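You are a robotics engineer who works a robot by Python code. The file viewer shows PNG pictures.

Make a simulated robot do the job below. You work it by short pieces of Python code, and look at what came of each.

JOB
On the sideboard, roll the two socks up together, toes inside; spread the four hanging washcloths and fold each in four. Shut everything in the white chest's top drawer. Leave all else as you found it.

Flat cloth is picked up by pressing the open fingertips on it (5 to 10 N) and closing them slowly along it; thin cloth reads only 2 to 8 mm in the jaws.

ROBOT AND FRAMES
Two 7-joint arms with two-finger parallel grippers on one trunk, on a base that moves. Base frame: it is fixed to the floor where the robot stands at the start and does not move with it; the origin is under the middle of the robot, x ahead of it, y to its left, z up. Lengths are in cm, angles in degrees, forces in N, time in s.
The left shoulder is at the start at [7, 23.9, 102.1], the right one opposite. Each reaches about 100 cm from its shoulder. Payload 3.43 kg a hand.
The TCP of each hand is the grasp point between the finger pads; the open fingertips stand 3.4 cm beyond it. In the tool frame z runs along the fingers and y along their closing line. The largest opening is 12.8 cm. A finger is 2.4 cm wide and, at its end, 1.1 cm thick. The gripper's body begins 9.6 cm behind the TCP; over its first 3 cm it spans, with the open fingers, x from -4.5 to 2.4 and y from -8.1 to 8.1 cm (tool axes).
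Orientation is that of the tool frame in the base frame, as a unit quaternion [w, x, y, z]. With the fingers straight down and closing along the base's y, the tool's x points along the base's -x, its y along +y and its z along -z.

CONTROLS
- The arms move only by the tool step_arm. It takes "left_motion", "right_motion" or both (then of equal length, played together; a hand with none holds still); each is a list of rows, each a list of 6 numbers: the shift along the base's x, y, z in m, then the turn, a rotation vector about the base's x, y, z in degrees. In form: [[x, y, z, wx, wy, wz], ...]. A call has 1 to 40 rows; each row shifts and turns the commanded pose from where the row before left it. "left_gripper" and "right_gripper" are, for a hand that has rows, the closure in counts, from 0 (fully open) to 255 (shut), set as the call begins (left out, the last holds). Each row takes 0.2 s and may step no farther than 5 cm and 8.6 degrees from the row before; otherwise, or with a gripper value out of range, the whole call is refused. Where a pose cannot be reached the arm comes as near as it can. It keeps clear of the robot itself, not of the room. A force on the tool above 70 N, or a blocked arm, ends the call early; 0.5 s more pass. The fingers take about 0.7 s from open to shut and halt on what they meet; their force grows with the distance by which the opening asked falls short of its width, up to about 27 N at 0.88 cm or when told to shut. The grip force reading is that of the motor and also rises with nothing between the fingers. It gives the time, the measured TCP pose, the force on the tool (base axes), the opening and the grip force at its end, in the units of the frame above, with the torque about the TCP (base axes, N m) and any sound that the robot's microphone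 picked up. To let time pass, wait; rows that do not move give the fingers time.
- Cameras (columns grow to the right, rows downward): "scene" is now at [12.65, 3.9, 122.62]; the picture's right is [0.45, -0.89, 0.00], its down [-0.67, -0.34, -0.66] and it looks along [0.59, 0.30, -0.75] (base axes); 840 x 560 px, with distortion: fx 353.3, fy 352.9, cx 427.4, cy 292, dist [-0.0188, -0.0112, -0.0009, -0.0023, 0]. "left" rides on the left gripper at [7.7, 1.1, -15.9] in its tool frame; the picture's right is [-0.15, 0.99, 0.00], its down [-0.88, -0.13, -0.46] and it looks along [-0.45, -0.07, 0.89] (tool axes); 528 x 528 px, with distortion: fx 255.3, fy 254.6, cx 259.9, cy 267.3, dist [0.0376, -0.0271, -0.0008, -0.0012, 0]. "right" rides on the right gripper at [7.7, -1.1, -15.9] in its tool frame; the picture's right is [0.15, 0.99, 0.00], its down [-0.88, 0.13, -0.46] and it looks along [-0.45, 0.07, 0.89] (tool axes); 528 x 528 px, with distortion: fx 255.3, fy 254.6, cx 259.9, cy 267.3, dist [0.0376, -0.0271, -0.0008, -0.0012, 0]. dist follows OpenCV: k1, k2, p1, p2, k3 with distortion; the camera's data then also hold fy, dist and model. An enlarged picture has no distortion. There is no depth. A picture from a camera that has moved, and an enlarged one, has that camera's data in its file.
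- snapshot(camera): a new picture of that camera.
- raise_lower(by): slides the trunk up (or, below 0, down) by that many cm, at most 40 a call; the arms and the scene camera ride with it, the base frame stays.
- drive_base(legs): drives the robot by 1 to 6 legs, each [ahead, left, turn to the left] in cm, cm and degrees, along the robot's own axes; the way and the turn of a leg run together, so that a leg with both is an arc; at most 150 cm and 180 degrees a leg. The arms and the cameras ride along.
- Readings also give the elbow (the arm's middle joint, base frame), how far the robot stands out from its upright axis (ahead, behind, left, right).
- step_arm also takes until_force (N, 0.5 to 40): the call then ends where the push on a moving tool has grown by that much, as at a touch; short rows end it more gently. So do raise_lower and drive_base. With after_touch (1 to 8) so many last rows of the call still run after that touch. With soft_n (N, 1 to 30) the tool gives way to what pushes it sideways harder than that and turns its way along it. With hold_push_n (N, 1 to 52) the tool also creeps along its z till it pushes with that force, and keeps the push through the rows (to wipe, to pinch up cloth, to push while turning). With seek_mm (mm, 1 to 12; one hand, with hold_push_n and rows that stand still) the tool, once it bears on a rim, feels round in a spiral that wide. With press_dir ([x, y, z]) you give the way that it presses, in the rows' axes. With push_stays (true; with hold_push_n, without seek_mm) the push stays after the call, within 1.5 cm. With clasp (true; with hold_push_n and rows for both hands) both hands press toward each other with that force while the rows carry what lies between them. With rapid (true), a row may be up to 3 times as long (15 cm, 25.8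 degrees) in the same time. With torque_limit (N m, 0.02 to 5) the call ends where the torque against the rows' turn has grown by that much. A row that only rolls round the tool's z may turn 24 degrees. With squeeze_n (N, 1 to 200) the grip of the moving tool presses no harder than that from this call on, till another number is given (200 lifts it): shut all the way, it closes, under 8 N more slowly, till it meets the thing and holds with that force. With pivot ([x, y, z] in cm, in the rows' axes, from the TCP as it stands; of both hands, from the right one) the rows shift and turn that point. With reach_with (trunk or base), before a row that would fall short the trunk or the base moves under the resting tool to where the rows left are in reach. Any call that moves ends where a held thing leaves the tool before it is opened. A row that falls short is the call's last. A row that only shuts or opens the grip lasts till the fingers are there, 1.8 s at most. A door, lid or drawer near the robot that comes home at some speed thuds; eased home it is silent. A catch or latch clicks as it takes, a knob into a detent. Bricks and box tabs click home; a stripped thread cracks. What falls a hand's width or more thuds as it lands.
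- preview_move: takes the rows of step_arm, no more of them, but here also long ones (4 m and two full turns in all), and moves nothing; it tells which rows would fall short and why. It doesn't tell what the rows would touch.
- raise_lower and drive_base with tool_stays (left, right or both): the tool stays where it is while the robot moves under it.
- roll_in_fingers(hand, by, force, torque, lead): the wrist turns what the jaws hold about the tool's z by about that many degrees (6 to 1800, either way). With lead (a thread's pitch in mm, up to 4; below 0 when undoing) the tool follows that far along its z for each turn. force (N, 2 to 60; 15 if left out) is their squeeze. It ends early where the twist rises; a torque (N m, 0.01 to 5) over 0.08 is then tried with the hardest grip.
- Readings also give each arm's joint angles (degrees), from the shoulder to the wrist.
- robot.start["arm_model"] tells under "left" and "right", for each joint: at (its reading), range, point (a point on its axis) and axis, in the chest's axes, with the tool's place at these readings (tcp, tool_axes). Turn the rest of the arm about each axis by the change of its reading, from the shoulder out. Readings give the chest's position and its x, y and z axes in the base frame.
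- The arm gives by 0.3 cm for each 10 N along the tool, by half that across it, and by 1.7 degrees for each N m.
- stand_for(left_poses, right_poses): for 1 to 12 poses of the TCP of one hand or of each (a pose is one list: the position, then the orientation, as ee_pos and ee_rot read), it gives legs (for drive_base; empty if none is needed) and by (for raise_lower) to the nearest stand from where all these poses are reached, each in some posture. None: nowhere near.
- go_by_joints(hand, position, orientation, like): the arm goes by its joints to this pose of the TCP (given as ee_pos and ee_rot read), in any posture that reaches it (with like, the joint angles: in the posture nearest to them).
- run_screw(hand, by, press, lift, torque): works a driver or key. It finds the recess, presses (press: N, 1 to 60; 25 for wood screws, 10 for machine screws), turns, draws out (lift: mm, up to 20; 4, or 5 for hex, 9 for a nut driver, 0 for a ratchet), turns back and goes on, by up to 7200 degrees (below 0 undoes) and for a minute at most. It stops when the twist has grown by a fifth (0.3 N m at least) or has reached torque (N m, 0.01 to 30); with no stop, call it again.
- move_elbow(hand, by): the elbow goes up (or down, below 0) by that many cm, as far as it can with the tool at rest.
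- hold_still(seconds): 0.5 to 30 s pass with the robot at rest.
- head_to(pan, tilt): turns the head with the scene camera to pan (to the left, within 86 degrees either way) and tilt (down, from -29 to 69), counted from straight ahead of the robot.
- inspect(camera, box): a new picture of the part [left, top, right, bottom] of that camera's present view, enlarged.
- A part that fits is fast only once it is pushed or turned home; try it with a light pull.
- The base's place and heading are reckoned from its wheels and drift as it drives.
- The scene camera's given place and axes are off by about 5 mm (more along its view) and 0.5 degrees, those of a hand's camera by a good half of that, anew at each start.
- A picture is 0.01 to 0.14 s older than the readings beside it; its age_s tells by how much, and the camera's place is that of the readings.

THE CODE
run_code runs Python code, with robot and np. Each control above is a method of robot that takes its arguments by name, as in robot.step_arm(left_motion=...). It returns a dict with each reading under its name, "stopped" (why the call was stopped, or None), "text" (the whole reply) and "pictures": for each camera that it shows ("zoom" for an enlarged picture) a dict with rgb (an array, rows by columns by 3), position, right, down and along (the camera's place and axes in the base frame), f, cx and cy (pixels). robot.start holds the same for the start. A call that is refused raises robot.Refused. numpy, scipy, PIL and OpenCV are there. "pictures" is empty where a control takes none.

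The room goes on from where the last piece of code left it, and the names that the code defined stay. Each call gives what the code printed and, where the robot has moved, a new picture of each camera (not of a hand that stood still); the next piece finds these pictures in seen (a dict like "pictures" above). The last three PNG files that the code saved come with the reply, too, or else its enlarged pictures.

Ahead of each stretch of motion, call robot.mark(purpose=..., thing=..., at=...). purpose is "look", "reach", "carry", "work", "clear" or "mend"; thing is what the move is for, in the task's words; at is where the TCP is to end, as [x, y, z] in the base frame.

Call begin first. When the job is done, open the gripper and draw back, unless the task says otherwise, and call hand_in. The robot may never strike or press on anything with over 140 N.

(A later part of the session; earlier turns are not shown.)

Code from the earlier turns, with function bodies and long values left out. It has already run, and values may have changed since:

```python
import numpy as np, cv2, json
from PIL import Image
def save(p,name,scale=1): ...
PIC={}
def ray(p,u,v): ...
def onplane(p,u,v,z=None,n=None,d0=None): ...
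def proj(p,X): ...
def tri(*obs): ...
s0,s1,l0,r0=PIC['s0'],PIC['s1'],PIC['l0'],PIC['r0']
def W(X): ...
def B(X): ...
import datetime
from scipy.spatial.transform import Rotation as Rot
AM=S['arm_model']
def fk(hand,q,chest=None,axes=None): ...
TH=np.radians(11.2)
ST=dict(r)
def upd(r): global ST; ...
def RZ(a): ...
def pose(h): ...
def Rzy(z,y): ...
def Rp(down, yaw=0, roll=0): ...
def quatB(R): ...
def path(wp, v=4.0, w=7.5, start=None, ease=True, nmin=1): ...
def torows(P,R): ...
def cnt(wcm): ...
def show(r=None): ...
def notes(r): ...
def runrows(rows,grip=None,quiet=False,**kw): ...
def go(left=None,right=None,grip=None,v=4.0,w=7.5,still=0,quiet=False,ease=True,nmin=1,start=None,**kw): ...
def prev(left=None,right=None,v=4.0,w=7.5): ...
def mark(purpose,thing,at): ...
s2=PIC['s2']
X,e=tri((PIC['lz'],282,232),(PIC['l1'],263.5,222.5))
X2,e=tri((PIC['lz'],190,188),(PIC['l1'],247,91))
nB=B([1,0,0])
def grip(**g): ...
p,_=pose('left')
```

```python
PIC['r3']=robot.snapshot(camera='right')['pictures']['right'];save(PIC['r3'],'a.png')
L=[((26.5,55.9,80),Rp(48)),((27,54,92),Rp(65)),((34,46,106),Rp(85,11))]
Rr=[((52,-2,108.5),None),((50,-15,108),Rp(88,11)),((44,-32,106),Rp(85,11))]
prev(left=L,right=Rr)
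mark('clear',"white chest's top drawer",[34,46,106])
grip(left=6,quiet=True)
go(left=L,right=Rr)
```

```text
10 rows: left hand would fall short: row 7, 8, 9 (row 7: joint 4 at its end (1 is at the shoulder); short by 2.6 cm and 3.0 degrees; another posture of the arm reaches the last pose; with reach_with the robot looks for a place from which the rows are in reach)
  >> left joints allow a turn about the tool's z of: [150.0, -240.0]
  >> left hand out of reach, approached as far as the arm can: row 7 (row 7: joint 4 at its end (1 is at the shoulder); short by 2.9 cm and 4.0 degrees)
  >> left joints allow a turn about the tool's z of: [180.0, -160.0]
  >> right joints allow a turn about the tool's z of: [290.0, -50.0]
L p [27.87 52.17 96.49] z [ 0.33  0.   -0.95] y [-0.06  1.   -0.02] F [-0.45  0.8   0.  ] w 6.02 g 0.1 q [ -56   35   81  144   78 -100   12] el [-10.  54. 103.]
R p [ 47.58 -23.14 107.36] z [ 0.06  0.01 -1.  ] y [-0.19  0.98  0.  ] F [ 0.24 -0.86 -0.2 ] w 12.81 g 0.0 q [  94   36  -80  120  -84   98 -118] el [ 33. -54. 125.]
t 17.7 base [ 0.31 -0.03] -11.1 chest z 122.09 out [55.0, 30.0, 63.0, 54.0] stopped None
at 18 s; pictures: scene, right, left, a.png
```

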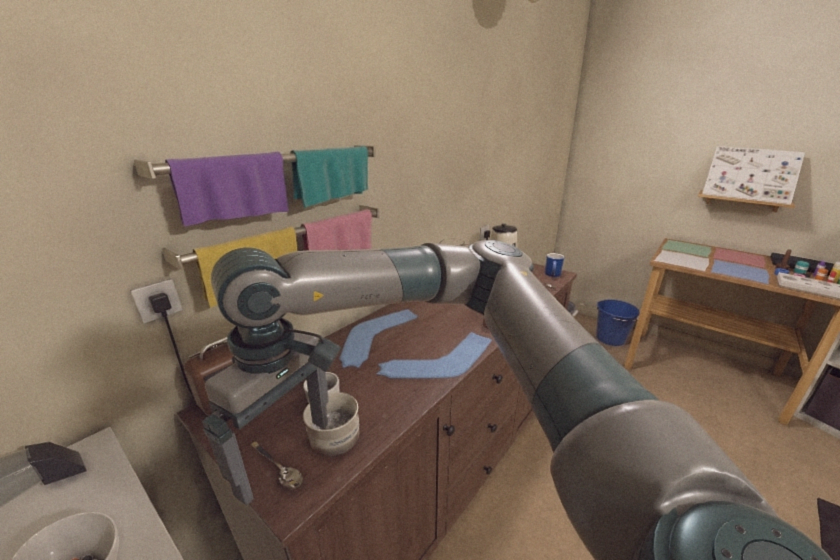

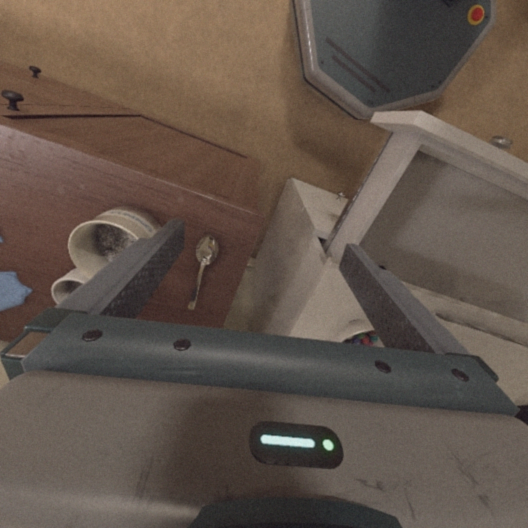

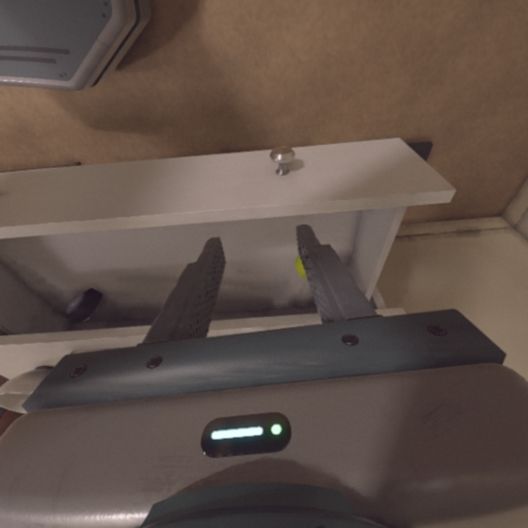

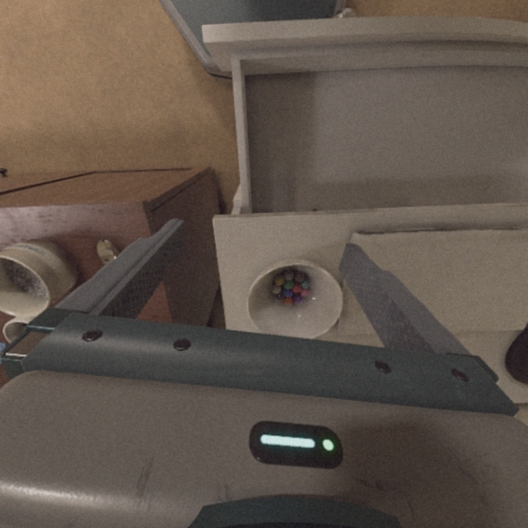

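```python
PIC['s3']=seen['scene'];PIC['r4']=seen['right'];PIC['l2']=seen['left']
s3,r4=PIC['s3'],PIC['r4']
for n,o in dict(spoon=[(r4,207,247),(s3,291,478),(PIC['r2'],105,250)],corner=[(r4,265,215),(PIC['r2'],147,203),(s3,284,543)],handle=[(r4,191,306),(s3,255,443)],knob=[(r4,12,95),(s3,451,430)],dr=[(r4,370,118),(PIC['r3'],203,28)]).items():
    X,e=tri(*o);print(n,W(X),e)
for zz in (80,):
  for n,(u,v) in dict(fl=(284,543),fr=(577,276),bl=(178,413),s1toe=(380,369),s1heel=(462,375),s1cuff=(481,337),s2a=(351,364),s2heel=(354,326),s2b=(412,314),timer=(492,329),bowl=(333,440),cup=(322,398),jug=(452,286)).items():
    print(n,W(onplane(s3,u,v,z=zz)))
print(W(onplane(r4,0,125,z=80)),W(onplane(r4,265,215,z=80)))
for uv in [(307,50),(303,80),(360,118),(440,98),(490,35),(293,0)]: print(W(onplane(r4,*uv,z=20)),end=' ')
print(robot.stand_for(left_poses=[list(B([60,-70,80]))+quatB(Rp(90))]))
PIC['z3']=robot.inspect(camera='scene',box=[300,280,520,420])['pictures']['zoom']
```

```text
spoon [ 61.35 -28.24  82.7 ] [0.41, 0.75, 0.53]
corner [ 53.81 -20.61  79.11] [0.57, 0.65, 0.91]
handle [ 74.2  -28.06  84.1 ] [0.51, 0.51]
knob [ 50.49 -67.38  71.2 ] [0.59, 0.59]
dr [31.73 -8.14 73.21] [2.13, 2.13]
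fl [ 53.8  -21.27  80.  ]
fr [  54.08 -180.45   80.  ]
bl [103.59 -21.34  80.  ]
s1toe [ 76.63 -67.17  80.  ]
s1heel [ 55.7  -80.34  80.  ]
s1cuff [  62.18 -101.96   80.  ]
s2a [ 85.39 -63.29  80.  ]
s2heel [102.46 -79.13  80.  ]
s2b [ 91.96 -99.49  80.  ]
timer [  61.87 -109.15   80.  ]
bowl [ 65.78 -41.3   80.  ]
cup [ 79.66 -48.39  80.  ]
jug [  95.32 -131.42   80.  ]
[ 53.21 -61.77  80.  ] [ 52.97 -20.56  80.  ]
[ 18.39 -18.74  20.  ] [ 25.65 -16.81  20.  ] [28.79  6.   20.  ] [14.87 28.03 20.  ] [-4.9 32.3 20. ] [  9.37 -27.22  20.  ] {'stopped': None, 'text': 'legs: [[30.0, -37.5, 0.0]]\nby: 0.0', 'legs': [[30.0, -37.5, 0.0]], 'by': 0.0, 'pictures': {}}
at 18 s; pictures: scene, 024_zoom.png
```

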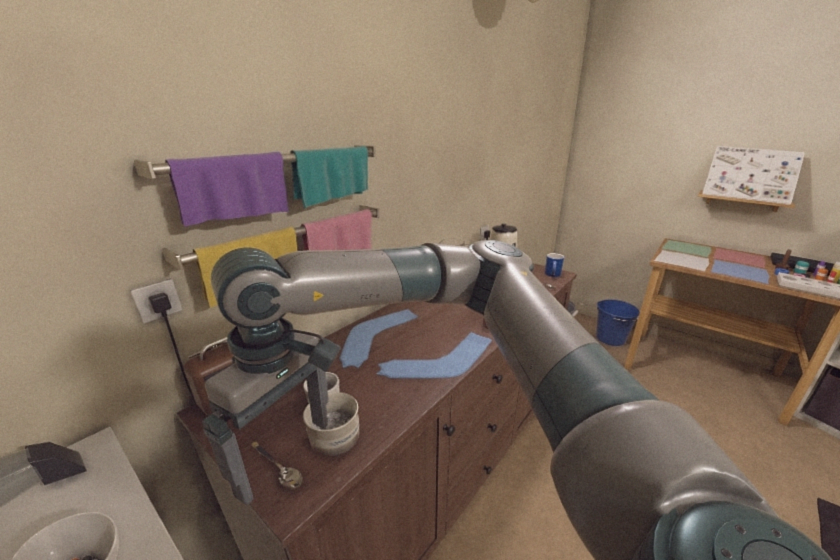

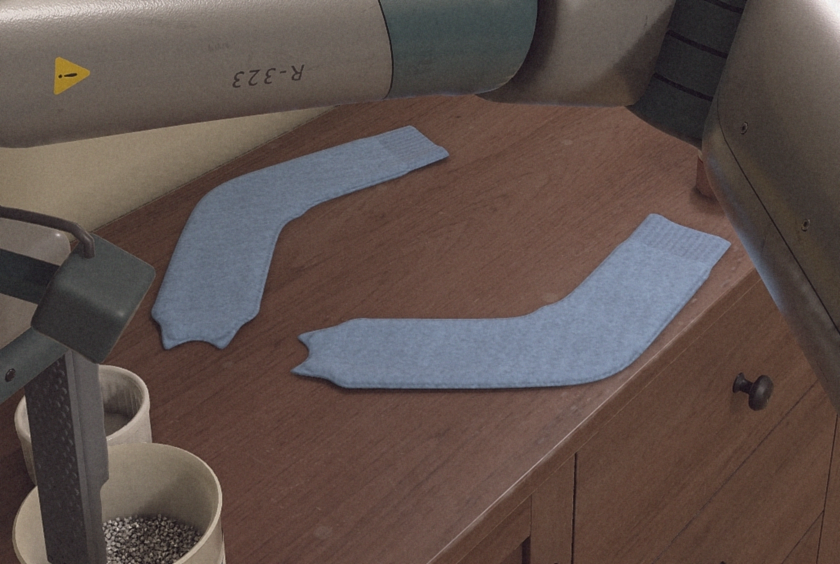

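```python
def legto(x,y,a=0):
    bx,by,h=ST['robot x, y, heading'];t=B([x,y,0])[:2]-[bx,by];da=a+np.degrees(TH)-h
    m=np.radians(h+da/2);k=1 if abs(da)<1e-3 else np.radians(da/2)/np.sin(np.radians(da/2))
    return [float(k*(t[0]*np.cos(m)+t[1]*np.sin(m))),float(k*(-t[0]*np.sin(m)+t[1]*np.cos(m))),float(da)]
print(legto(16,-80))
mark('reach',"socks",[67,-93.5,107])
r=upd(robot.drive_base(legs=[legto(16,-80)]));notes(r);show()
r=upd(robot.head_to(pan=0,tilt=42))
```

```text
[23.387252894682664, -78.19911151106376, 11.1]
L p [ 32.22 -24.75  96.5 ] z [ 0.32  0.07 -0.95] y [-0.26  0.97 -0.02] F [0.21 0.57 0.  ] w 6.02 g 0.0 q [ -56   35   81  144   78 -100   12] el [ -5. -30. 103.]
R p [ 66.58 -94.57 107.4 ] z [ 0.05  0.02 -1.  ] y [-0.39  0.92  0.  ] F [ 0.   -0.51  0.1 ] w 12.81 g 0.0 q [  94   36  -80  120  -84   98 -118] el [  59. -128.  125.]
t 22.5 base [ 15.44 -81.4 ] 0.6 chest z 122.09 out [55.0, 30.0, 63.0, 54.0] stopped None
at 24 s; pictures: scene, right, left
```

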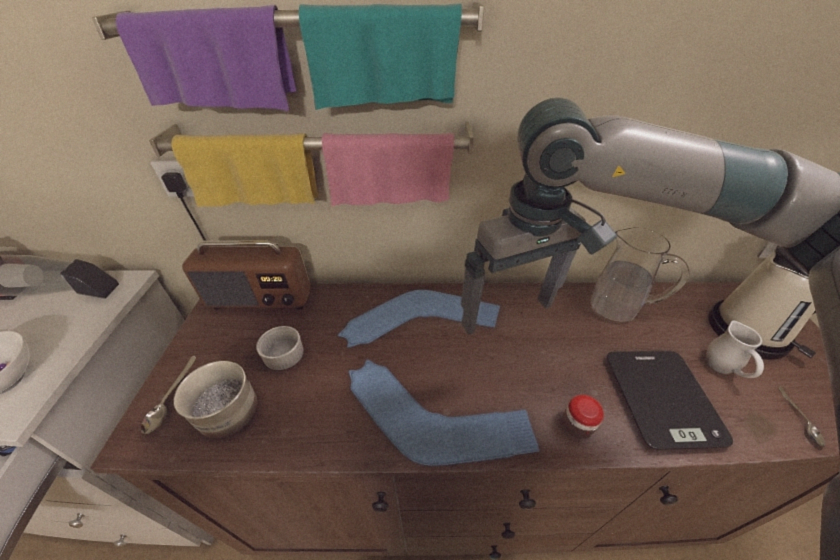

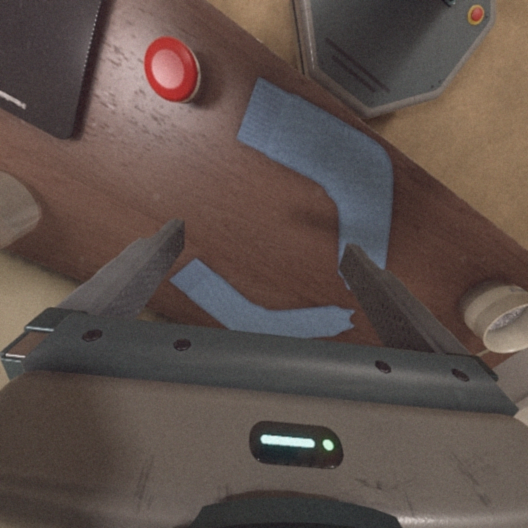

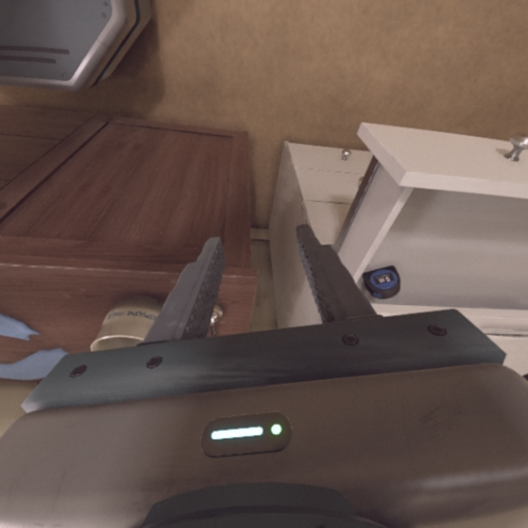

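```python
PIC['s4']=seen['scene'];PIC['r5']=seen['right'];PIC['l3']=seen['left']
s4,r5,l3=PIC['s4'],PIC['r5'],PIC['l3']
for n,o in dict(cuffA=[(s4,538,451),(r5,259,78)],cuffB=[(s4,526,410),(r5,236,140)],cuff2A=[(s4,496,326),(r5,194,258)],cuff2B=[(s4,499,305),(r5,171,279)],toe2=[(s4,348,346),(r5,355,309)],corner=[(s4,92,471),(l3,257,276)],railUR=[(s4,481,18),(s2,373,151),(s1,368,77)],tealBL=[(s4,315,109),(s2,304,206)],tealBR=[(s4,455,101),(s2,370,189)],purpleBR=[(s4,289,110),(s2,289,211)],pinkBL=[(s4,331,205),(s2,313,270)],pinkBR=[(s4,451,201),(s2,374,246)]).items():
    X,e=tri(*o);print(n,W(X),e)
ZT=80.0
def ortho(p,z=None,x=(48,108),y=(-125,-45),s=12,name=None,gridstep=5,marks=(),gain=1.0):
    z=ZT if z is None else z
    xs=x[1]-(np.arange(int((x[1]-x[0])*s))+.5)/s;ys=y[1]-(np.arange(int((y[1]-y[0])*s))+.5)/s
    XX,YY=np.meshgrid(xs,ys,indexing='ij');P=B(np.stack([XX,YY,np.full_like(XX,z)],-1).reshape(-1,3))
    uv=proj(p,P).reshape(len(xs),len(ys),2).astype(np.float32)
    im=cv2.remap(p['rgb'],uv[...,0],uv[...,1],cv2.INTER_CUBIC)
    im=np.clip(im*gain,0,255).astype(np.uint8);raw=im.copy()
    ov=im.copy()
    for gx in np.arange(np.ceil(x[0]/gridstep)*gridstep,x[1],gridstep):
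        r_=int((x[1]-gx)*s);cv2.line(ov,(0,r_),(im.shape[1],r_),(255,255,255),1)
    for gy in np.arange(np.ceil(y[0]/gridstep)*gridstep,y[1],gridstep):
        c_=int((y[1]-gy)*s);cv2.line(ov,(c_,0),(c_,im.shape[0]),(255,255,255),1)
    im=cv2.addWeighted(im,.75,ov,.25,0)
    for gx in np.arange(np.ceil(x[0]/gridstep)*gridstep,x[1],gridstep): cv2.putText(im,'%g'%gx,(2,int((x[1]-gx)*s)-2),0,.42,(255,255,0),1,cv2.LINE_AA)
    for gy in np.arange(np.ceil(y[0]/gridstep)*gridstep,y[1],gridstep): cv2.putText(im,'%g'%gy,(int((y[1]-gy)*s)+2,12),0,.42,(255,255,0),1,cv2.LINE_AA)
    for m in marks: cv2.circle(im,(int((y[1]-m[1])*s),int((x[1]-m[0])*s)),3,(255,0,0),-1)
    if name: Image.fromarray(im).save(name)
    return raw
def zoomat(cam,pts,pad=8):
    p=robot.snapshot(camera=cam)['pictures'][cam];uv=proj(p,B(np.array(pts,float)));H,Wd=p['rgb'].shape[:2]
    l,t=uv.min(0)-pad;r_,b=uv.max(0)+pad;cx,cy=(l+r_)/2,(t+b)/2;w=max(r_-l,(b-t)*Wd/H);w=min(w,Wd);h=w*H/Wd
    l=np.clip(cx-w/2,0,Wd-w);t=np.clip(cy-h/2,0,H-h)
    return robot.inspect(camera=cam,box=[int(l),int(t),int(l+w),int(t+h)])['pictures']['zoom']
def top(x=(50,106),y=(-115,-52),z=None,name='top.png',s=14,cam='scene',gain=1.3,**kw):
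    zz=ZT if z is None else z
    p=zoomat(cam,[[a,b,zz] for a in x for b in y],pad=2)
    ortho(p,z,x,y,s,name,gain=gain,**kw);return p
PIC['t1']=top()
_=ortho(r5,x=(50,106),y=(-115,-52),s=14,name='top_r.png')
_=ortho(s4,x=(45,110),y=(-150,-15),s=8,name='wide.png',gain=1.3)
```

```text
cuffA [  55.92 -101.05   81.72] [0.45, 0.45]
cuffB [  63.69 -100.32   81.95] [0.36, 0.36]
cuff2A [ 85.02 -97.65  81.82] [0.64, 0.64]
cuff2B [ 91.86 -99.46  81.77] [0.86, 0.86]
toe2 [ 79.47 -63.53  80.8 ] [0.72, 0.72]
corner [ 52.2  -22.21  79.64] [0.14, 0.14]
railUR [ 98.34 -89.39 139.39] [0.41, 0.2, 0.24]
tealBL [ 96.01 -61.45 126.73] [0.49, 0.49]
tealBR [ 96.58 -85.79 128.05] [0.63, 0.63]
purpleBR [ 95.97 -56.86 126.38] [0.28, 0.28]
pinkBL [ 95.33 -61.13 108.68] [0.58, 0.58]
pinkBR [ 96.14 -85.82 109.43] [0.75, 0.75]
at 24 s; pictures: top.png, top_r.png, wide.png
```

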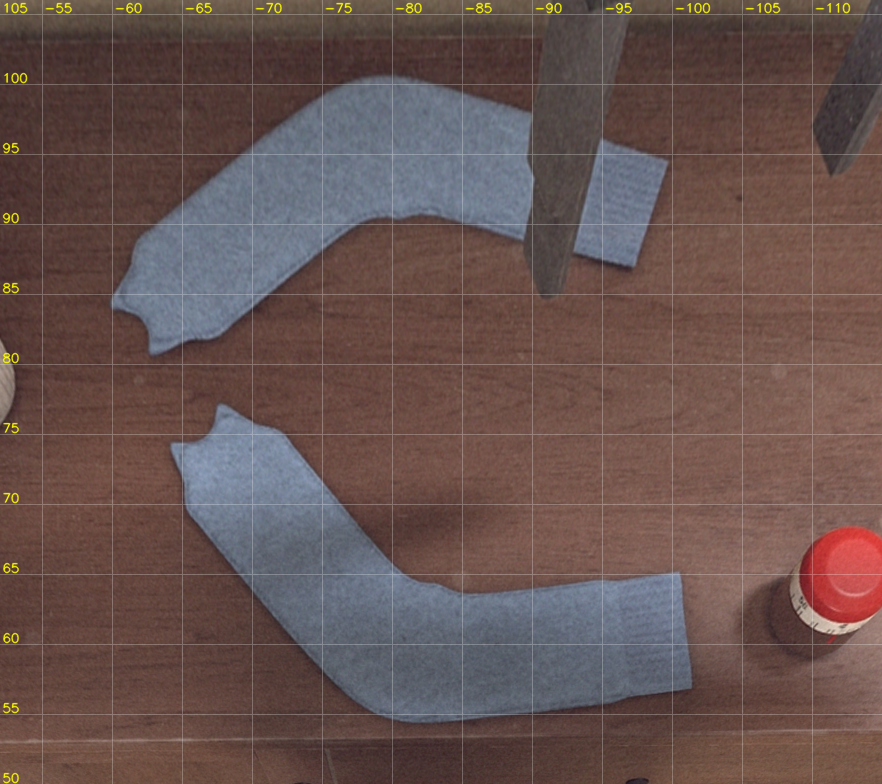

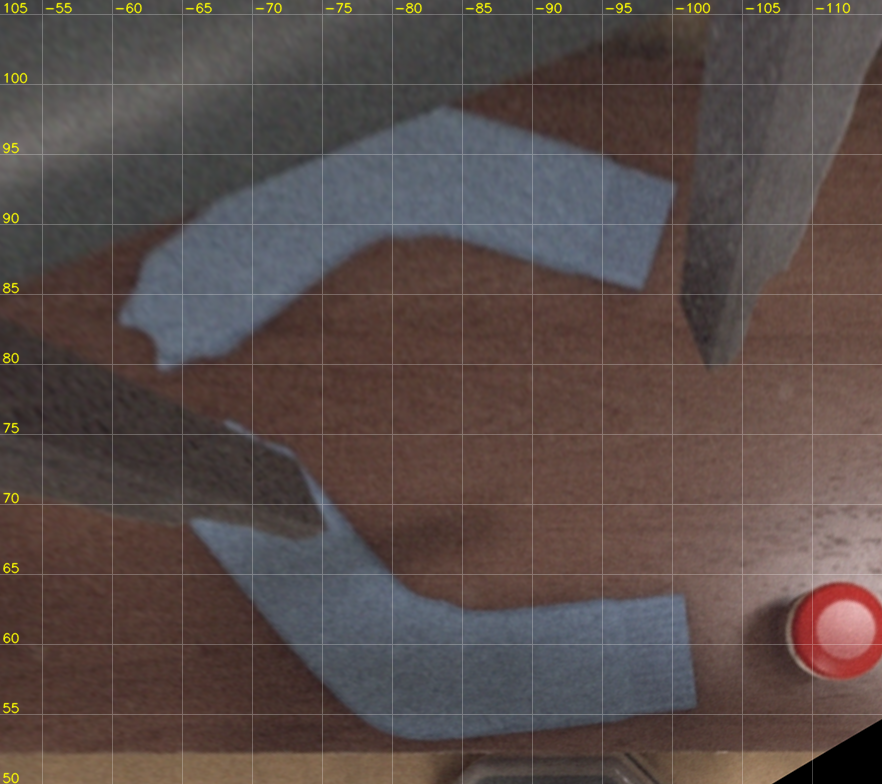

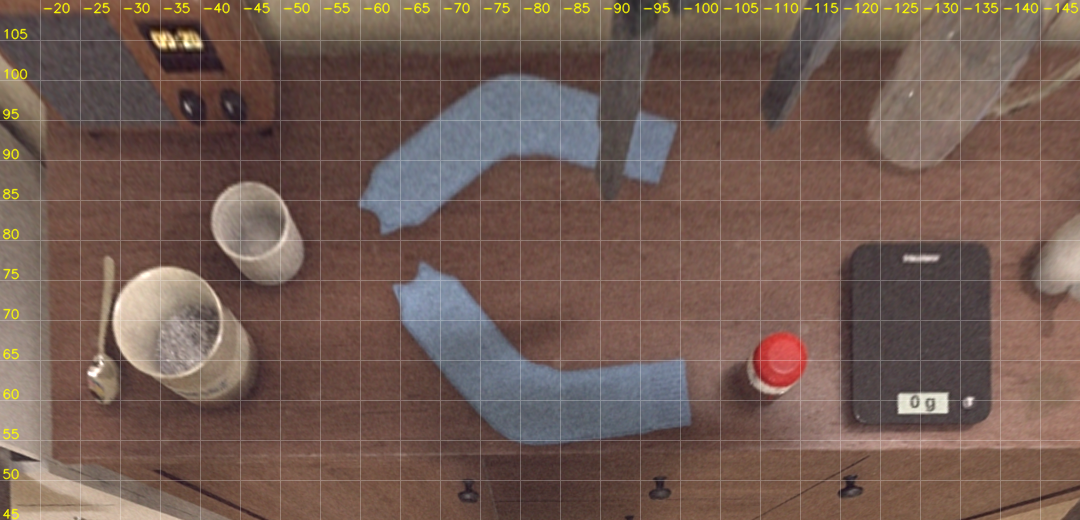

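```python
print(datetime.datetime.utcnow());show()
def inreach(o):
    N=len(o[list(o)[0]][0])
    idx=np.arange(N) if N<=41 else np.round(np.linspace(0,N-1,41)).astype(int)
    t=robot.preview_move(**{h+'_motion':torows(o[h][0][idx],o[h][1][idx]) for h in o})['text']
    return ('every row is in reach' in t and 'short' not in t),t
def go(left=None,right=None,grip=None,v=4.0,w=7.5,still=0,quiet=False,ease=True,nmin=1,start=None,check=True,**kw):
    wp={h:x for h,x in(('left',left),('right',right)) if x is not None}
    o=path(wp,v,w,ease=ease,nmin=nmin,start=start)
    if check:
        ok,t=inreach(o)
        if not ok: raise RuntimeError('not moved: '+t)
    rows={h:torows(*o[h])+[[0]*6]*still for h in o}
    return runrows(rows,grip,quiet,**kw)
def D(yaw): return Rp(90,yaw)
L=[((48,-38,101),Rp(85,-15)),((72,-60,99),D(-62)),((82.5,-66,90.5),D(-81))]
Rr=[((72,-95,104),D(-15)),((82,-95.5,98),D(-62)),((87.5,-95.5,90.5),D(-81))]
prev(left=L,right=Rr)
prev(left=L+[((57,-74,100),D(-109)),((74,-70,86),D(-109))],right=Rr+[((50,-101,100),D(-109)),((64,-99,86),D(-109))])
mark('reach',"far sock",[87.5,-95.5,90.5])
go(left=L,right=Rr,grip={'left':3.5,'right':3.5})
```

```text
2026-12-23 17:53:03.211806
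L p [ 32.2  -24.73  96.49] z [ 0.32  0.07 -0.95] y [-0.26  0.97 -0.02] F [-0.06  0.73  0.1 ] w 6.02 g 0.0 q [ -56   35   81  144   78 -100   12] el [ -5. -30. 103.]
R p [ 66.55 -94.55 107.41] z [ 0.05  0.02 -1.  ] y [-0.39  0.92 -0.  ] F [ 0.18 -0.65  0.  ] w 12.81 g 0.0 q [  94   36  -79  120  -84   98 -118] el [  59. -128.  125.]
t 23.9 base [ 15.44 -81.4 ] 0.6 chest z 122.09 out [55.0, 30.0, 63.0, 54.0] stopped None
19 rows: left hand would fall short: row 1, 2, 3, 4, 5, 6, 7, 8, 9, 10, 11, 12 (row 1: joint 4 at its end (1 is at the shoulder); short by 1.2 cm and 2.0 degrees; another posture of the arm reaches the last pose; with reach_with the robot looks for a place from which the rows are in reach)
42 rows: left hand would fall short: row 1, 2, 3, 4, 5, 6, 7, 8, 9, 10, 11, 12, 13, 14, 15, 16, 18, 19, 20, 21, 22, 23, 24, 25, 26, 27, 28, 29, 30, 31, 32, 33, 34, 35, 36, 37, 38, 39, 40 (row 1: joint 4 at its end (1 is at the shoulder); short by 1.0 cm and 1.0 degrees; another posture of the arm reaches the last pose; with reach_with the robot looks for a place from which the rows are in reach)
right hand would fall short: row 31, 32, 33, 34, 35 (row 31: joint 4 at its end (1 is at the shoulder); short by 2.1 cm and 2.0 degrees; another posture of the arm reaches the last pose; with reach_with the robot looks for a place from which the rows are in reach)
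Traceback (most recent call last):
  File "code15", line 22, in <module>
    go(left=L,right=Rr,grip={'left':3.5,'right':3.5})
    ~~^^^^^^^^^^^^^^^^^^^^^^^^^^^^^^^^^^^^^^^^^^^^^^^
  File "code15", line 13, in go
    if not ok: raise RuntimeError('not moved: '+t)
               ^^^^^^^^^^^^^^^^^^^^^^^^^^^^^^^^^^^
RuntimeError: not moved: left hand would fall short: row 1, 2, 3, 4, 5, 6, 7, 8, 9, 10, 11, 12 (row 1: joint 4 at its end (1 is at the shoulder); short by 1.2 cm and 2.0 degrees; another posture of the arm reaches the last pose; with reach_with the robot looks for a place from which the rows are in reach)
at 24 s; pictures: scene
```

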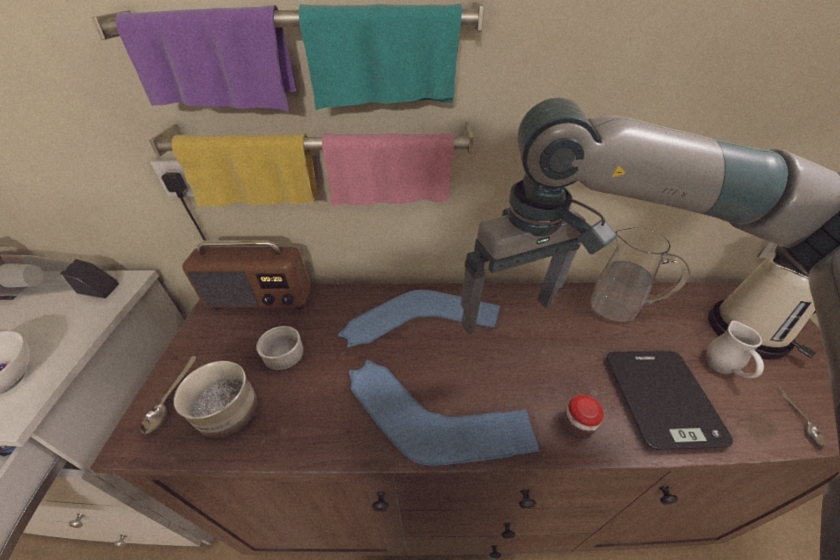

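```python
def tilt(R,hdg,a):
    # lean the fingers by a degrees so that they point towards heading hdg
    h=np.radians(hdg);return Rot.from_rotvec(np.radians(a)*np.array([np.sin(h),-np.cos(h),0]))*R
L=[((50,-26,99),Rp(82,-5)),((69,-42,100),D(-40)),((79,-61,97),D(-70)),((82.5,-66,90.5),D(-81))]
Rr=[((70,-95,106),D(0)),((77,-95.5,102),D(-38)),((84,-95.5,97),D(-70)),((87.5,-95.5,90.5),D(-81))]
Rt=tilt(D(-109),161,25);print(Rt.as_matrix())
prev(left=L+[((78,-66,101),D(-85)),((59,-65,100),Rt),((74,-70,86),Rt)],right=Rr+[((80,-96,101),D(-85)),((50,-94,100),Rt),((64,-99,86),Rt)])
mark('reach',"far sock",[87.5,-95.5,90.5])
go(left=L,right=Rr,grip={'left':3.5,'right':3.5})
```

```text
[[ 0.33  0.86 -0.4 ]
 [ 0.95 -0.3   0.14]
 [-0.   -0.42 -0.91]]
44 rows: left hand would fall short: row 18, 19, 20, 21, 22, 23, 24, 25, 26, 27, 28, 29, 30, 31, 32, 33, 34, 35, 36, 37, 38, 39, 40 (row 18: joint 1, 2 at its end (1 is at the shoulder); short by 0.9 cm and 1.0 degrees; another posture of the arm reaches the last pose; with reach_with the robot looks for a place from which the rows are in reach)
Traceback (most recent call last):
  File "code16", line 10, in <module>
    go(left=L,right=Rr,grip={'left':3.5,'right':3.5})
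    ~~^^^^^^^^^^^^^^^^^^^^^^^^^^^^^^^^^^^^^^^^^^^^^^^
  File "code15", line 13, in go
    if not ok: raise RuntimeError('not moved: '+t)
               ^^^^^^^^^^^^^^^^^^^^^^^^^^^^^^^^^^^
RuntimeError: not moved: left hand would fall short: row 17, 18, 19, 20 (row 17: joint 1, 2 at its end (1 is at the shoulder); short by 2.2 cm and 3.0 degrees; another posture of the arm reaches the last pose; with reach_with the robot looks for a place from which the rows are in reach)
at 24 s; pictures: scene
```

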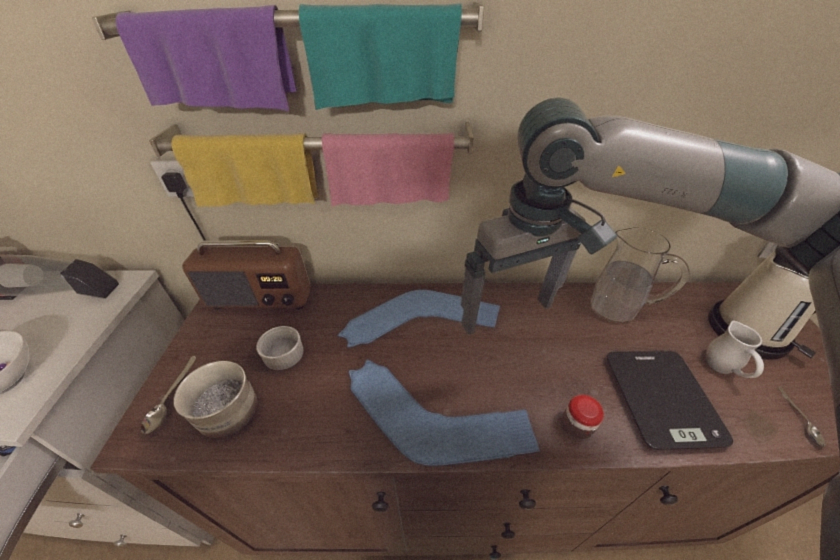

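```python
from scipy.optimize import least_squares
LO=np.array(AM['left']['range'])[:,0];HI=np.array(AM['left']['range'])[:,1]
def fkW(h,q,dbase=(0,0,0)):
    t,T,pts=fk(h,q,np.array(ST['chest position']),ST['chest axes'])
    return W(t)+dbase,RZ(-np.degrees(TH))*Rot.from_matrix(T),W(pts)+dbase
def ik(h,p,R,q0,elbow=None,dbase=(0,0,0),reg=0.003,margin=2):
    q0=np.clip(np.array(q0,float),LO+margin+.1,HI-margin-.1)
    def f(q):
        t,T,pts=fkW(h,q,dbase)
        e=[t-p,np.degrees((T*R.inv()).as_rotvec())*.5,reg*(q-q0)]
        if elbow is not None: e.append([0.05*(pts[3][2]-elbow)])
        return np.concatenate(e)
    s=least_squares(f,q0,bounds=(LO+margin,HI-margin));e=f(s.x)
    return np.round(s.x,1),round(float(np.linalg.norm(e[:6])),2),np.round(fkW(h,s.x,dbase)[2][3])
print(fkW('left',ST['left_joint angles'])[0],pose('left')[0],fkW('right',ST['right_joint angles'])[0],pose('right')[0])
for ez in (100,110,120):
  for yaw in(-81,99):
    for q0 in ([60,30,70,80,80,-90,0],[60,30,70,80,-90,90,0]):
      print(ez,yaw,ik('left',np.array([82.5,-66,90.5]),D(yaw),q0,elbow=ez),ik('left',np.array([59,-65,100]),tilt(D(yaw-28),161,25),q0,elbow=ez))
```

```text
[ 31.9  -24.95  96.7 ] [ 32.2  -24.73  96.49] [ 66.27 -94.75 107.61] [ 66.55 -94.55 107.41]
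100 -81 (array([  58.6,   19.5,  -47.7,   83.8,   54.5, -113. ,  -35.7]), 0.01, array([ 58., -45., 103.])) (array([  77.4,   33.3,  -74.8,  114.3,  107.1, -113. ,  -23.3]), 0.05, array([ 59., -36., 115.]))
100 -81 (array([  58.6,   19.5,  -47.7,   83.8, -125.5,  113. ,  144.3]), 0.01, array([ 58., -45., 103.])) (array([ 77.4,  33.3, -74.8, 114.3, -72.9, 113. , 156.7]), 0.05, array([ 59., -36., 115.]))
100 99 (array([  58.6,   19.5,  -47.7,   83.8,   54.5, -113. ,  144.3]), 0.01, array([ 58., -45., 103.])) (array([  77.4,   33.3,  -74.8,  114.3,  107.1, -113. ,  156.7]), 0.05, array([ 59., -36., 115.]))
100 99 (array([  58.6,   19.5,  -47.7,   83.8, -125.5,  113. ,  -35.7]), 0.01, array([ 58., -45., 103.])) (array([ 77.4,  33.3, -74.8, 114.3, -72.9, 113. , -23.2]), 0.05, array([ 59., -36., 115.]))
110 -81 (array([  68.4,   25.4,  -66.2,   83.8,   68.9, -101.1,  -29. ]), 0.0, array([ 60., -42., 109.])) (array([  77.5,   33.3,  -74.9,  114.3,  107.1, -113. ,  -23.3]), 0.02, array([ 59., -36., 115.]))
110 -81 (array([  67.7,   25.1,  -65. ,   83.8, -111.9,  101.9,  150.6]), 0.01, array([ 60., -42., 108.])) (array([ 77.5,  33.3, -74.9, 114.3, -72.8, 113. , 156.7]), 0.02, array([ 59., -36., 115.]))
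110 99 (array([  67.6,   25. ,  -64.8,   83.8,   67.9, -102.1,  150.6]), 0.01, array([ 60., -42., 108.])) (array([  77.5,   33.3,  -74.9,  114.3,  107.2, -113. ,  156.7]), 0.02, array([ 59., -36., 115.]))
110 99 (array([  68.5,   25.4,  -66.4,   83.8, -111. ,  101. ,  -29. ]), 0.0, array([ 60., -42., 109.])) (array([ 77.5,  33.3, -74.9, 114.3, -72.8, 113. , -23.2]), 0.02, array([ 59., -36., 115.]))
120 -81 (array([ 84.2,  27.9, -93.2,  83.8,  85.6, -83.6, -25.1]), 0.0, array([ 61., -40., 118.])) (array([  83.7,   34.3,  -83.1,  114.3,  109.3, -106.9,  -25.4]), 0.0, array([ 59., -36., 119.]))
120 -81 (array([ 84.1,  27.9, -93.1,  83.8, -94.4,  83.7, 154.9]), 0.01, array([ 61., -40., 118.])) (array([ 84.4,  34.3, -84. , 114.3, -70.5, 106.2, 154.3]), 0.0, array([ 59., -36., 119.]))
120 99 (array([ 84. ,  27.9, -92.9,  83.8,  85.5, -83.8, 154.9]), 0.01, array([ 61., -40., 118.])) (array([  84.4,   34.3,  -83.9,  114.3,  109.5, -106.2,  154.3]), 0.0, array([ 59., -36., 119.]))
120 99 (array([ 84.3,  27.9, -93.3,  83.8, -94.3,  83.5, -25.1]), 0.0, array([ 61., -40., 118.])) (array([ 83.7,  34.3, -83.1, 114.3, -70.7, 106.8, -25.4]), 0.0, array([ 59., -36., 119.]))
at 24 s; pictures: none, as the robot has not moved
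```

```python
def jpath(h,qt,n=10):
    q0=np.array(ST[h+'_joint angles'])
    for s in np.linspace(0,1,n+1):
        t,T,pts=fkW(h,q0+(np.array(qt)-q0)*s);print(round(s,1),'tcp',np.round(t),'z',T.as_matrix()[:,2],'wrist',np.round(pts[5]),'elbow',np.round(pts[3]))
tgt=np.array([74,-60,101.]);qt,e,el=ik('left',tgt,D(-70),[76,27,-80,84,77,-92,-27],elbow=119);print(qt,e,el)
jpath('left',qt)
```

```text
[ 83.3  40.8 -76.7 105.3  87.5 -99.9  -6.6] 0.0 [ 56. -32. 119.]
0.0 tcp [ 32. -25.  97.] z [ 0.32  0.07 -0.94] wrist [ 24. -27. 119.] elbow [ -5. -30. 103.]
0.1 tcp [ 39. -30.  92.] z [ 0.38 -0.16 -0.91] wrist [ 30. -26. 114.] elbow [  1. -30.  97.]
0.2 tcp [ 46. -36.  90.] z [ 0.39 -0.36 -0.85] wrist [ 37. -27. 110.] elbow [  8. -30.  92.]
0.3 tcp [ 53. -43.  90.] z [ 0.34 -0.52 -0.78] wrist [ 45. -30. 108.] elbow [ 17. -30.  89.]
0.4 tcp [ 58. -49.  91.] z [ 0.25 -0.62 -0.75] wrist [ 52. -35. 109.] elbow [ 25. -31.  89.]
0.5 tcp [ 62. -55.  93.] z [ 0.15 -0.65 -0.75] wrist [ 59. -40. 111.] elbow [ 33. -31.  90.]
0.6 tcp [ 65. -60.  95.] z [ 0.05 -0.61 -0.79] wrist [ 64. -46. 113.] elbow [ 41. -31.  94.]
0.7 tcp [ 67. -64.  96.] z [-0.01 -0.52 -0.86] wrist [ 68. -51. 117.] elbow [ 47. -32.  99.]
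0.8 tcp [ 69. -65.  98.] z [-0.04 -0.37 -0.93] wrist [ 70. -56. 120.] elbow [ 52. -32. 105.]
0.9 tcp [ 71. -63.  99.] z [-0.03 -0.19 -0.98] wrist [ 72. -59. 122.] elbow [ 55. -32. 112.]
1.0 tcp [ 74. -60. 101.] z [ 0.  0. -1.] wrist [ 74. -60. 125.] elbow [ 56. -32. 119.]
at 24 s; pictures: none, as the robot has not moved
```

```python
L=[((50,-27,104),Rp(40,5)),((70,-46,105),Rp(40,-10)),((79,-61,99),tilt(D(-55),-10,25)),((82.5,-66,90.5),D(-81))]
prev(left=L+[((78,-66,101),D(-85)),((59,-65,100),Rt),((74,-70,86),Rt)],right=Rr+[((80,-96,101),D(-85)),((50,-94,100),Rt),((64,-99,86),Rt)])
prev(left=L)
for tz in (108,112):
    tgt=np.array([72,-58,tz]);Rg=tilt(D(-55),-10,25);qt,e,el=ik('left',tgt,Rg,[76,27,-80,84,77,-92,-27],elbow=115);print(qt,e,el)
    jpath('left',qt,6)
```

```text
50 rows: left hand would fall short: row 3, 4, 5, 6 (row 3: joint 4 at its end (1 is at the shoulder); short by 5.6 cm and 9.0 degrees; another posture of the arm reaches the last pose; with reach_with the robot looks for a place from which the rows are in reach)
25 rows: left hand would fall short: row 3, 5, 8, 9, 10, 11, 12, 13, 14, 15, 16, 17, 18 (row 3: joint 4 at its end (1 is at the shoulder); short by 4.1 cm and 7.0 degrees; another posture of the arm reaches the last pose; with reach_with the robot looks for a place from which the rows are in reach)
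[  73.2   47.9  -54.9  127.    71.2 -102.8   13.7] 0.0 [ 52. -27. 115.]
0.0 tcp [ 32. -25.  97.] z [ 0.32  0.07 -0.94] wrist [ 24. -27. 119.] elbow [ -5. -30. 103.]
0.2 tcp [ 43. -32.  92.] z [ 0.42 -0.19 -0.89] wrist [ 33. -28. 113.] elbow [  5. -30.  94.]
0.3 tcp [ 53. -41.  93.] z [ 0.43 -0.38 -0.82] wrist [ 43. -32. 112.] elbow [ 18. -29.  90.]
0.5 tcp [ 61. -49.  96.] z [ 0.38 -0.47 -0.8 ] wrist [ 52. -38. 115.] elbow [ 30. -29.  91.]
0.7 tcp [ 66. -56. 101.] z [ 0.35 -0.43 -0.83] wrist [ 58. -46. 120.] elbow [ 40. -28.  97.]
0.8 tcp [ 69. -59. 104.] z [ 0.36 -0.29 -0.89] wrist [ 61. -52. 125.] elbow [ 48. -28. 105.]
1.0 tcp [ 72. -58. 108.] z [ 0.42 -0.07 -0.91] wrist [ 62. -56. 129.] elbow [ 52. -27. 115.]
[  73.6   44.5  -47.5  125.4   73.9 -110.2   12.6] 0.0 [ 53. -29. 115.]
0.0 tcp [ 32. -25.  97.] z [ 0.32  0.07 -0.94] wrist [ 24. -27. 119.] elbow [ -5. -30. 103.]
0.2 tcp [ 42. -32.  93.] z [ 0.41 -0.19 -0.89] wrist [ 33. -28. 114.] elbow [  5. -30.  94.]
0.3 tcp [ 53. -40.  93.] z [ 0.42 -0.38 -0.82] wrist [ 43. -31. 113.] elbow [ 17. -29.  90.]
0.5 tcp [ 61. -48.  97.] z [ 0.38 -0.47 -0.8 ] wrist [ 52. -37. 116.] elbow [ 30. -29.  91.]
0.7 tcp [ 66. -54. 102.] z [ 0.34 -0.44 -0.83] wrist [ 58. -44. 122.] elbow [ 41. -29.  96.]
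0.8 tcp [ 69. -58. 107.] z [ 0.35 -0.3  -0.89] wrist [ 61. -51. 128.] elbow [ 49. -29. 105.]
1.0 tcp [ 72. -58. 112.] z [ 0.42 -0.07 -0.91] wrist [ 62. -56. 133.] elbow [ 53. -29. 115.]
at 24 s; pictures: scene
```

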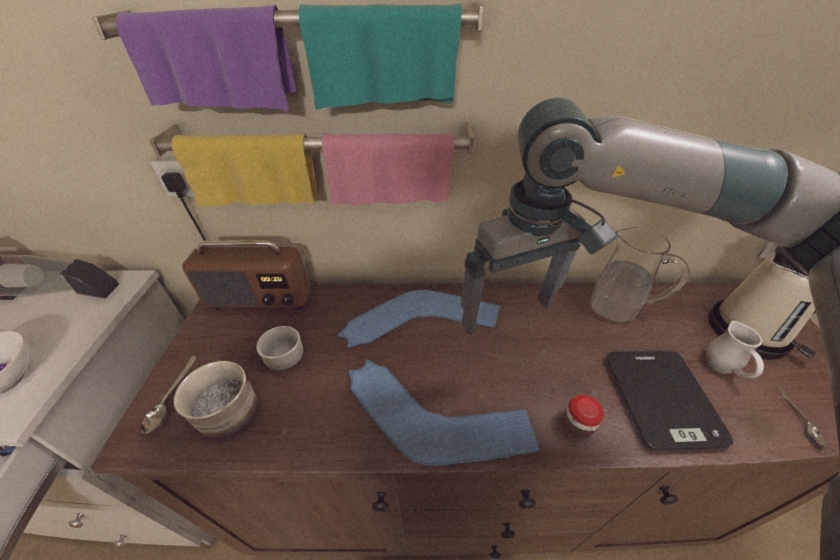

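```python
def gojoints(h,p,R,like):
    r=upd(robot.go_by_joints(hand=h,position=[float(x) for x in B(p)],orientation=[float(x) for x in quatB(R)],like=[float(x) for x in like]));notes(r);return r
tgt=np.array([73,-58,109.]);Rg=tilt(D(-55),-10,25);qt,e,el=ik('left',tgt,Rg,[76,27,-80,84,77,-92,-27],elbow=115)
mark('reach',"far sock",[82.5,-66,90.5])
gojoints('left',tgt,Rg,qt);show()
L=[((80,-63.5,98),tilt(D(-72),-10,8)),((82.5,-66,90.5),D(-81))]
Rr=[((81,-95.5,100),D(-45)),((87.5,-95.5,90.5),D(-81))]
prev(left=L+[((78,-66,101),D(-85)),((59,-65,100),Rt),((74,-70,86),Rt)],right=Rr+[((80,-96,101),D(-85)),((50,-94,100),Rt),((64,-99,86),Rt)])
go(left=L,right=Rr,grip={'left':3.5,'right':3.5})
```

```text
L p [ 73.01 -57.97 109.02] z [ 0.41 -0.07 -0.91] y [0.76 0.58 0.3 ] F [-0.84 -2.69 -2.9 ] w 6.02 g 0.1 q [  74   46  -53  126   72 -105   13] el [ 53. -28. 115.]
R p [ 66.56 -94.6  107.41] z [ 0.05  0.02 -1.  ] y [-0.39  0.92  0.  ] F [ 0.32 -0.98  0.2 ] w 12.81 g 0.0 q [  94   36  -79  120  -84   98 -118] el [  59. -128.  125.]
t 31.1 base [ 15.44 -81.4 ] 0.6 chest z 121.99 out [63.0, 30.0, 62.0, 54.0] stopped None
38 rows: every row is in reach
  >> left joints allow a turn about the tool's z of: [140.0, -200.0]
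  >> right joints allow a turn about the tool's z of: [220.0, -120.0]
L p [ 82.46 -65.98  90.45] z [-0.   -0.01 -1.  ] y [ 0.99  0.16 -0.  ] F [-1.68 -3.34 -3.6 ] w 3.53 g 0.0 q [ 71  27 -71  86  72 -98 -27] el [ 60. -41. 110.]
R p [ 87.6  -95.38  90.45] z [ 0. -0. -1.] y [0.99 0.16 0.  ] F [-0.08  1.65  0.7 ] w 3.5 g 0.0 q [ 81  23 -86  72 -98  88 -50] el [  63. -119.  116.]
t 35.4 base [ 15.44 -81.4 ] 0.6 chest z 121.98 out [79.0, 30.0, 49.0, 45.0] stopped None
at 35 s; pictures: scene, right, left
```

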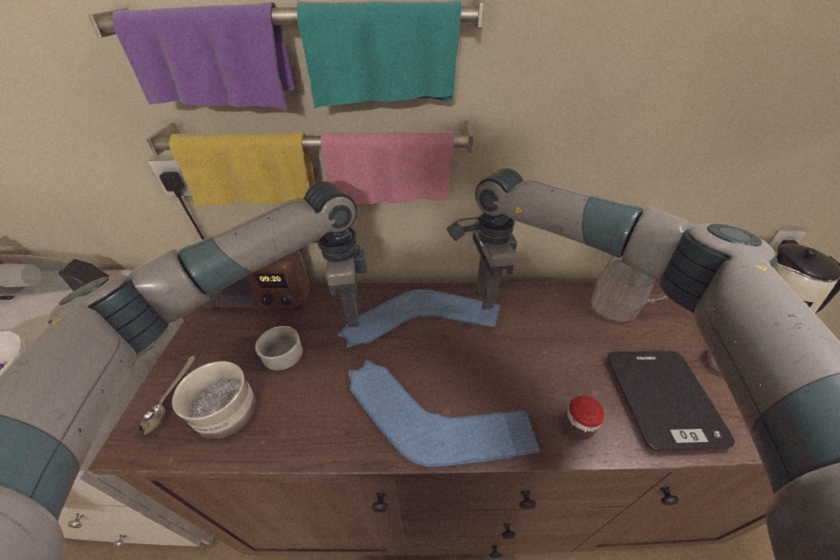

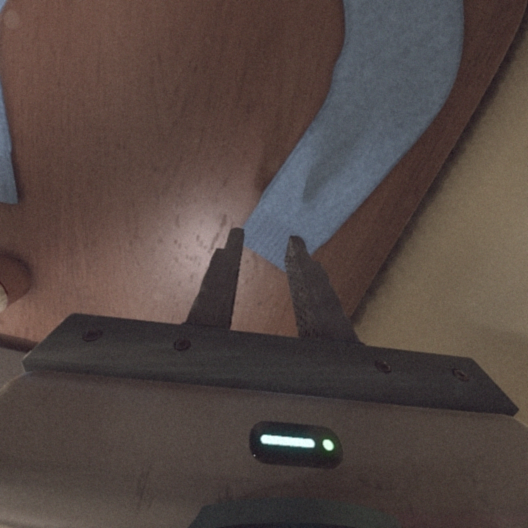

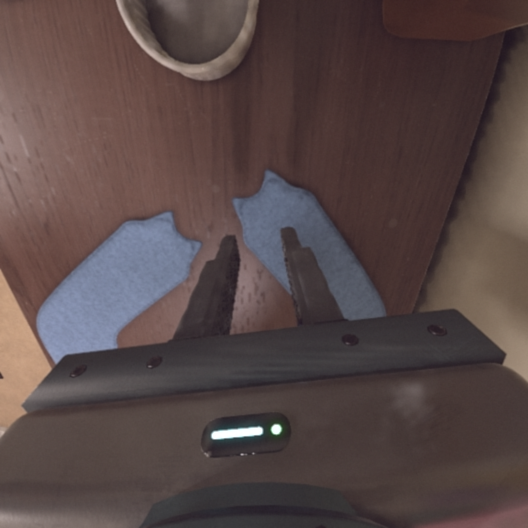

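```python
PIC['s5'],PIC['r6'],PIC['l4']=seen['scene'],seen['right'],seen['left']
s5,r6,l4=PIC['s5'],PIC['r6'],PIC['l4']
for n,o in dict(cuffA=[(r6,17,203),(r5,236,140)],toeB1=[(l4,233,199),(r5,355,309)],toeB2=[(l4,269,170),(r5,355,329)],cuffB=[(r6,244,245),(r5,194,258)]).items():
    X,e=tri(*o);print(n,W(X),e)
ZT=80.6
_=ortho(l4,x=(68,98),y=(-80,-52),s=24,name='a.png',gridstep=2,gain=1.2)
_=ortho(r6,x=(76,104),y=(-104,-72),s=24,name='b.png',gridstep=2,gain=1.2)
PIC['t2']=top()
```

```text
cuffA [  63.83 -100.95   80.23] [0.28, 0.28]
toeB1 [ 79.4  -63.78  80.1 ] [0.31, 0.31]
toeB2 [ 83.01 -60.91  81.28] [0.19, 0.19]
cuffB [ 86.54 -98.49  79.27] [0.64, 0.64]
at 35 s; pictures: a.png, b.png, top.png
```

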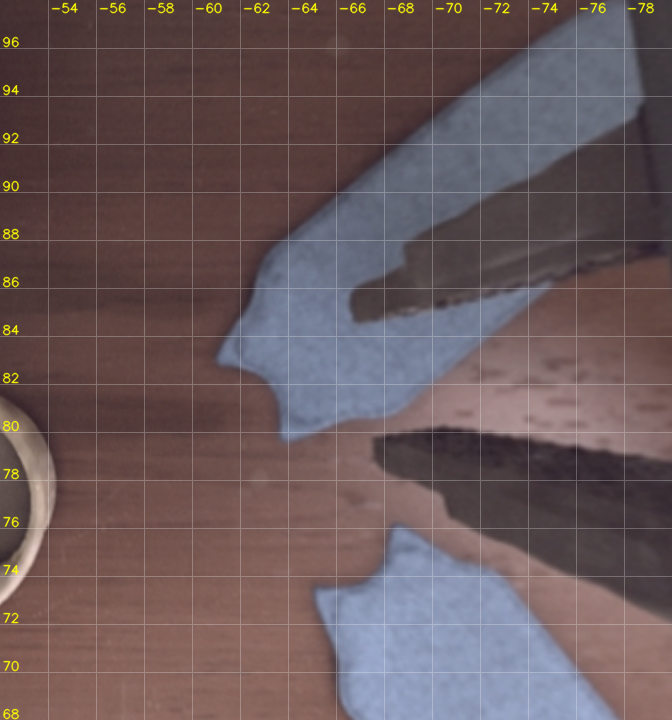

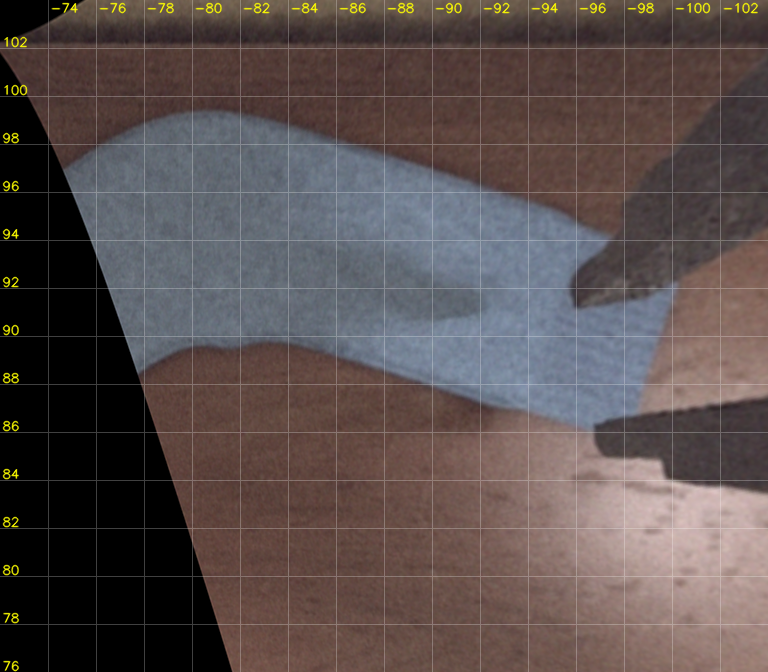

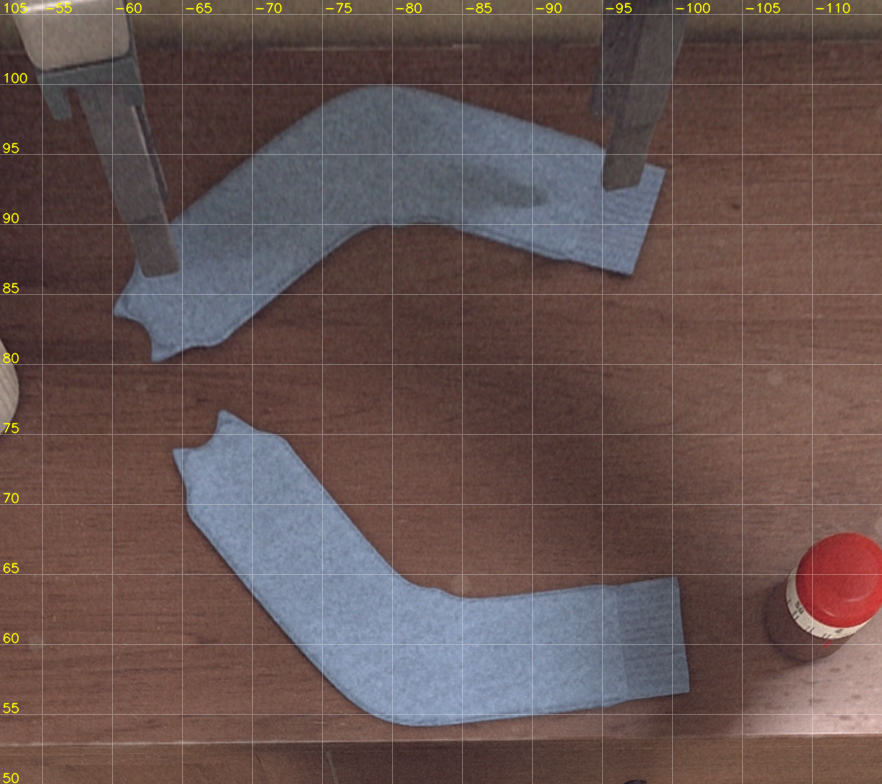

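```python
mark('reach',"far sock",[87.7,-95.5,83.8])
go(left=[((82.0,-66.3,84.9),D(-83))],right=[((87.7,-95.5,84.9),D(-78))],v=2.5,quiet=True)
r=runrows({'left':[[0]*6]*5,'right':[[0]*6]*5},hold_push_n=6)
```

```text
>> left joints allow a turn about the tool's z of: [140.0, -210.0]
  >> right joints allow a turn about the tool's z of: [230.0, -110.0]
  >> left joints allow a turn about the tool's z of: [140.0, -220.0]
  >> right joints allow a turn about the tool's z of: [230.0, -110.0]
L p [ 82.   -66.31  83.6 ] z [ 0.01  0.   -1.  ] y [0.99 0.12 0.01] F [-4.43 -1.77 10.1 ] w 3.5 g 0.1 q [ 66  26 -73  84  67 -93 -30] el [ 59. -41. 107.]
R p [ 87.59 -95.49  84.11] z [-0.  0. -1.] y [ 0.98  0.2  -0.  ] F [0.13 1.71 0.8 ] w 3.5 g 0.0 q [  77   22  -88   69 -100   83  -54] el [  62. -118.  113.]
t 38.2 base [ 15.44 -81.4 ] 0.6 chest z 122.01 out [79.0, 30.0, 48.0, 44.0] stopped None
at 38 s; pictures: scene, right, left
```

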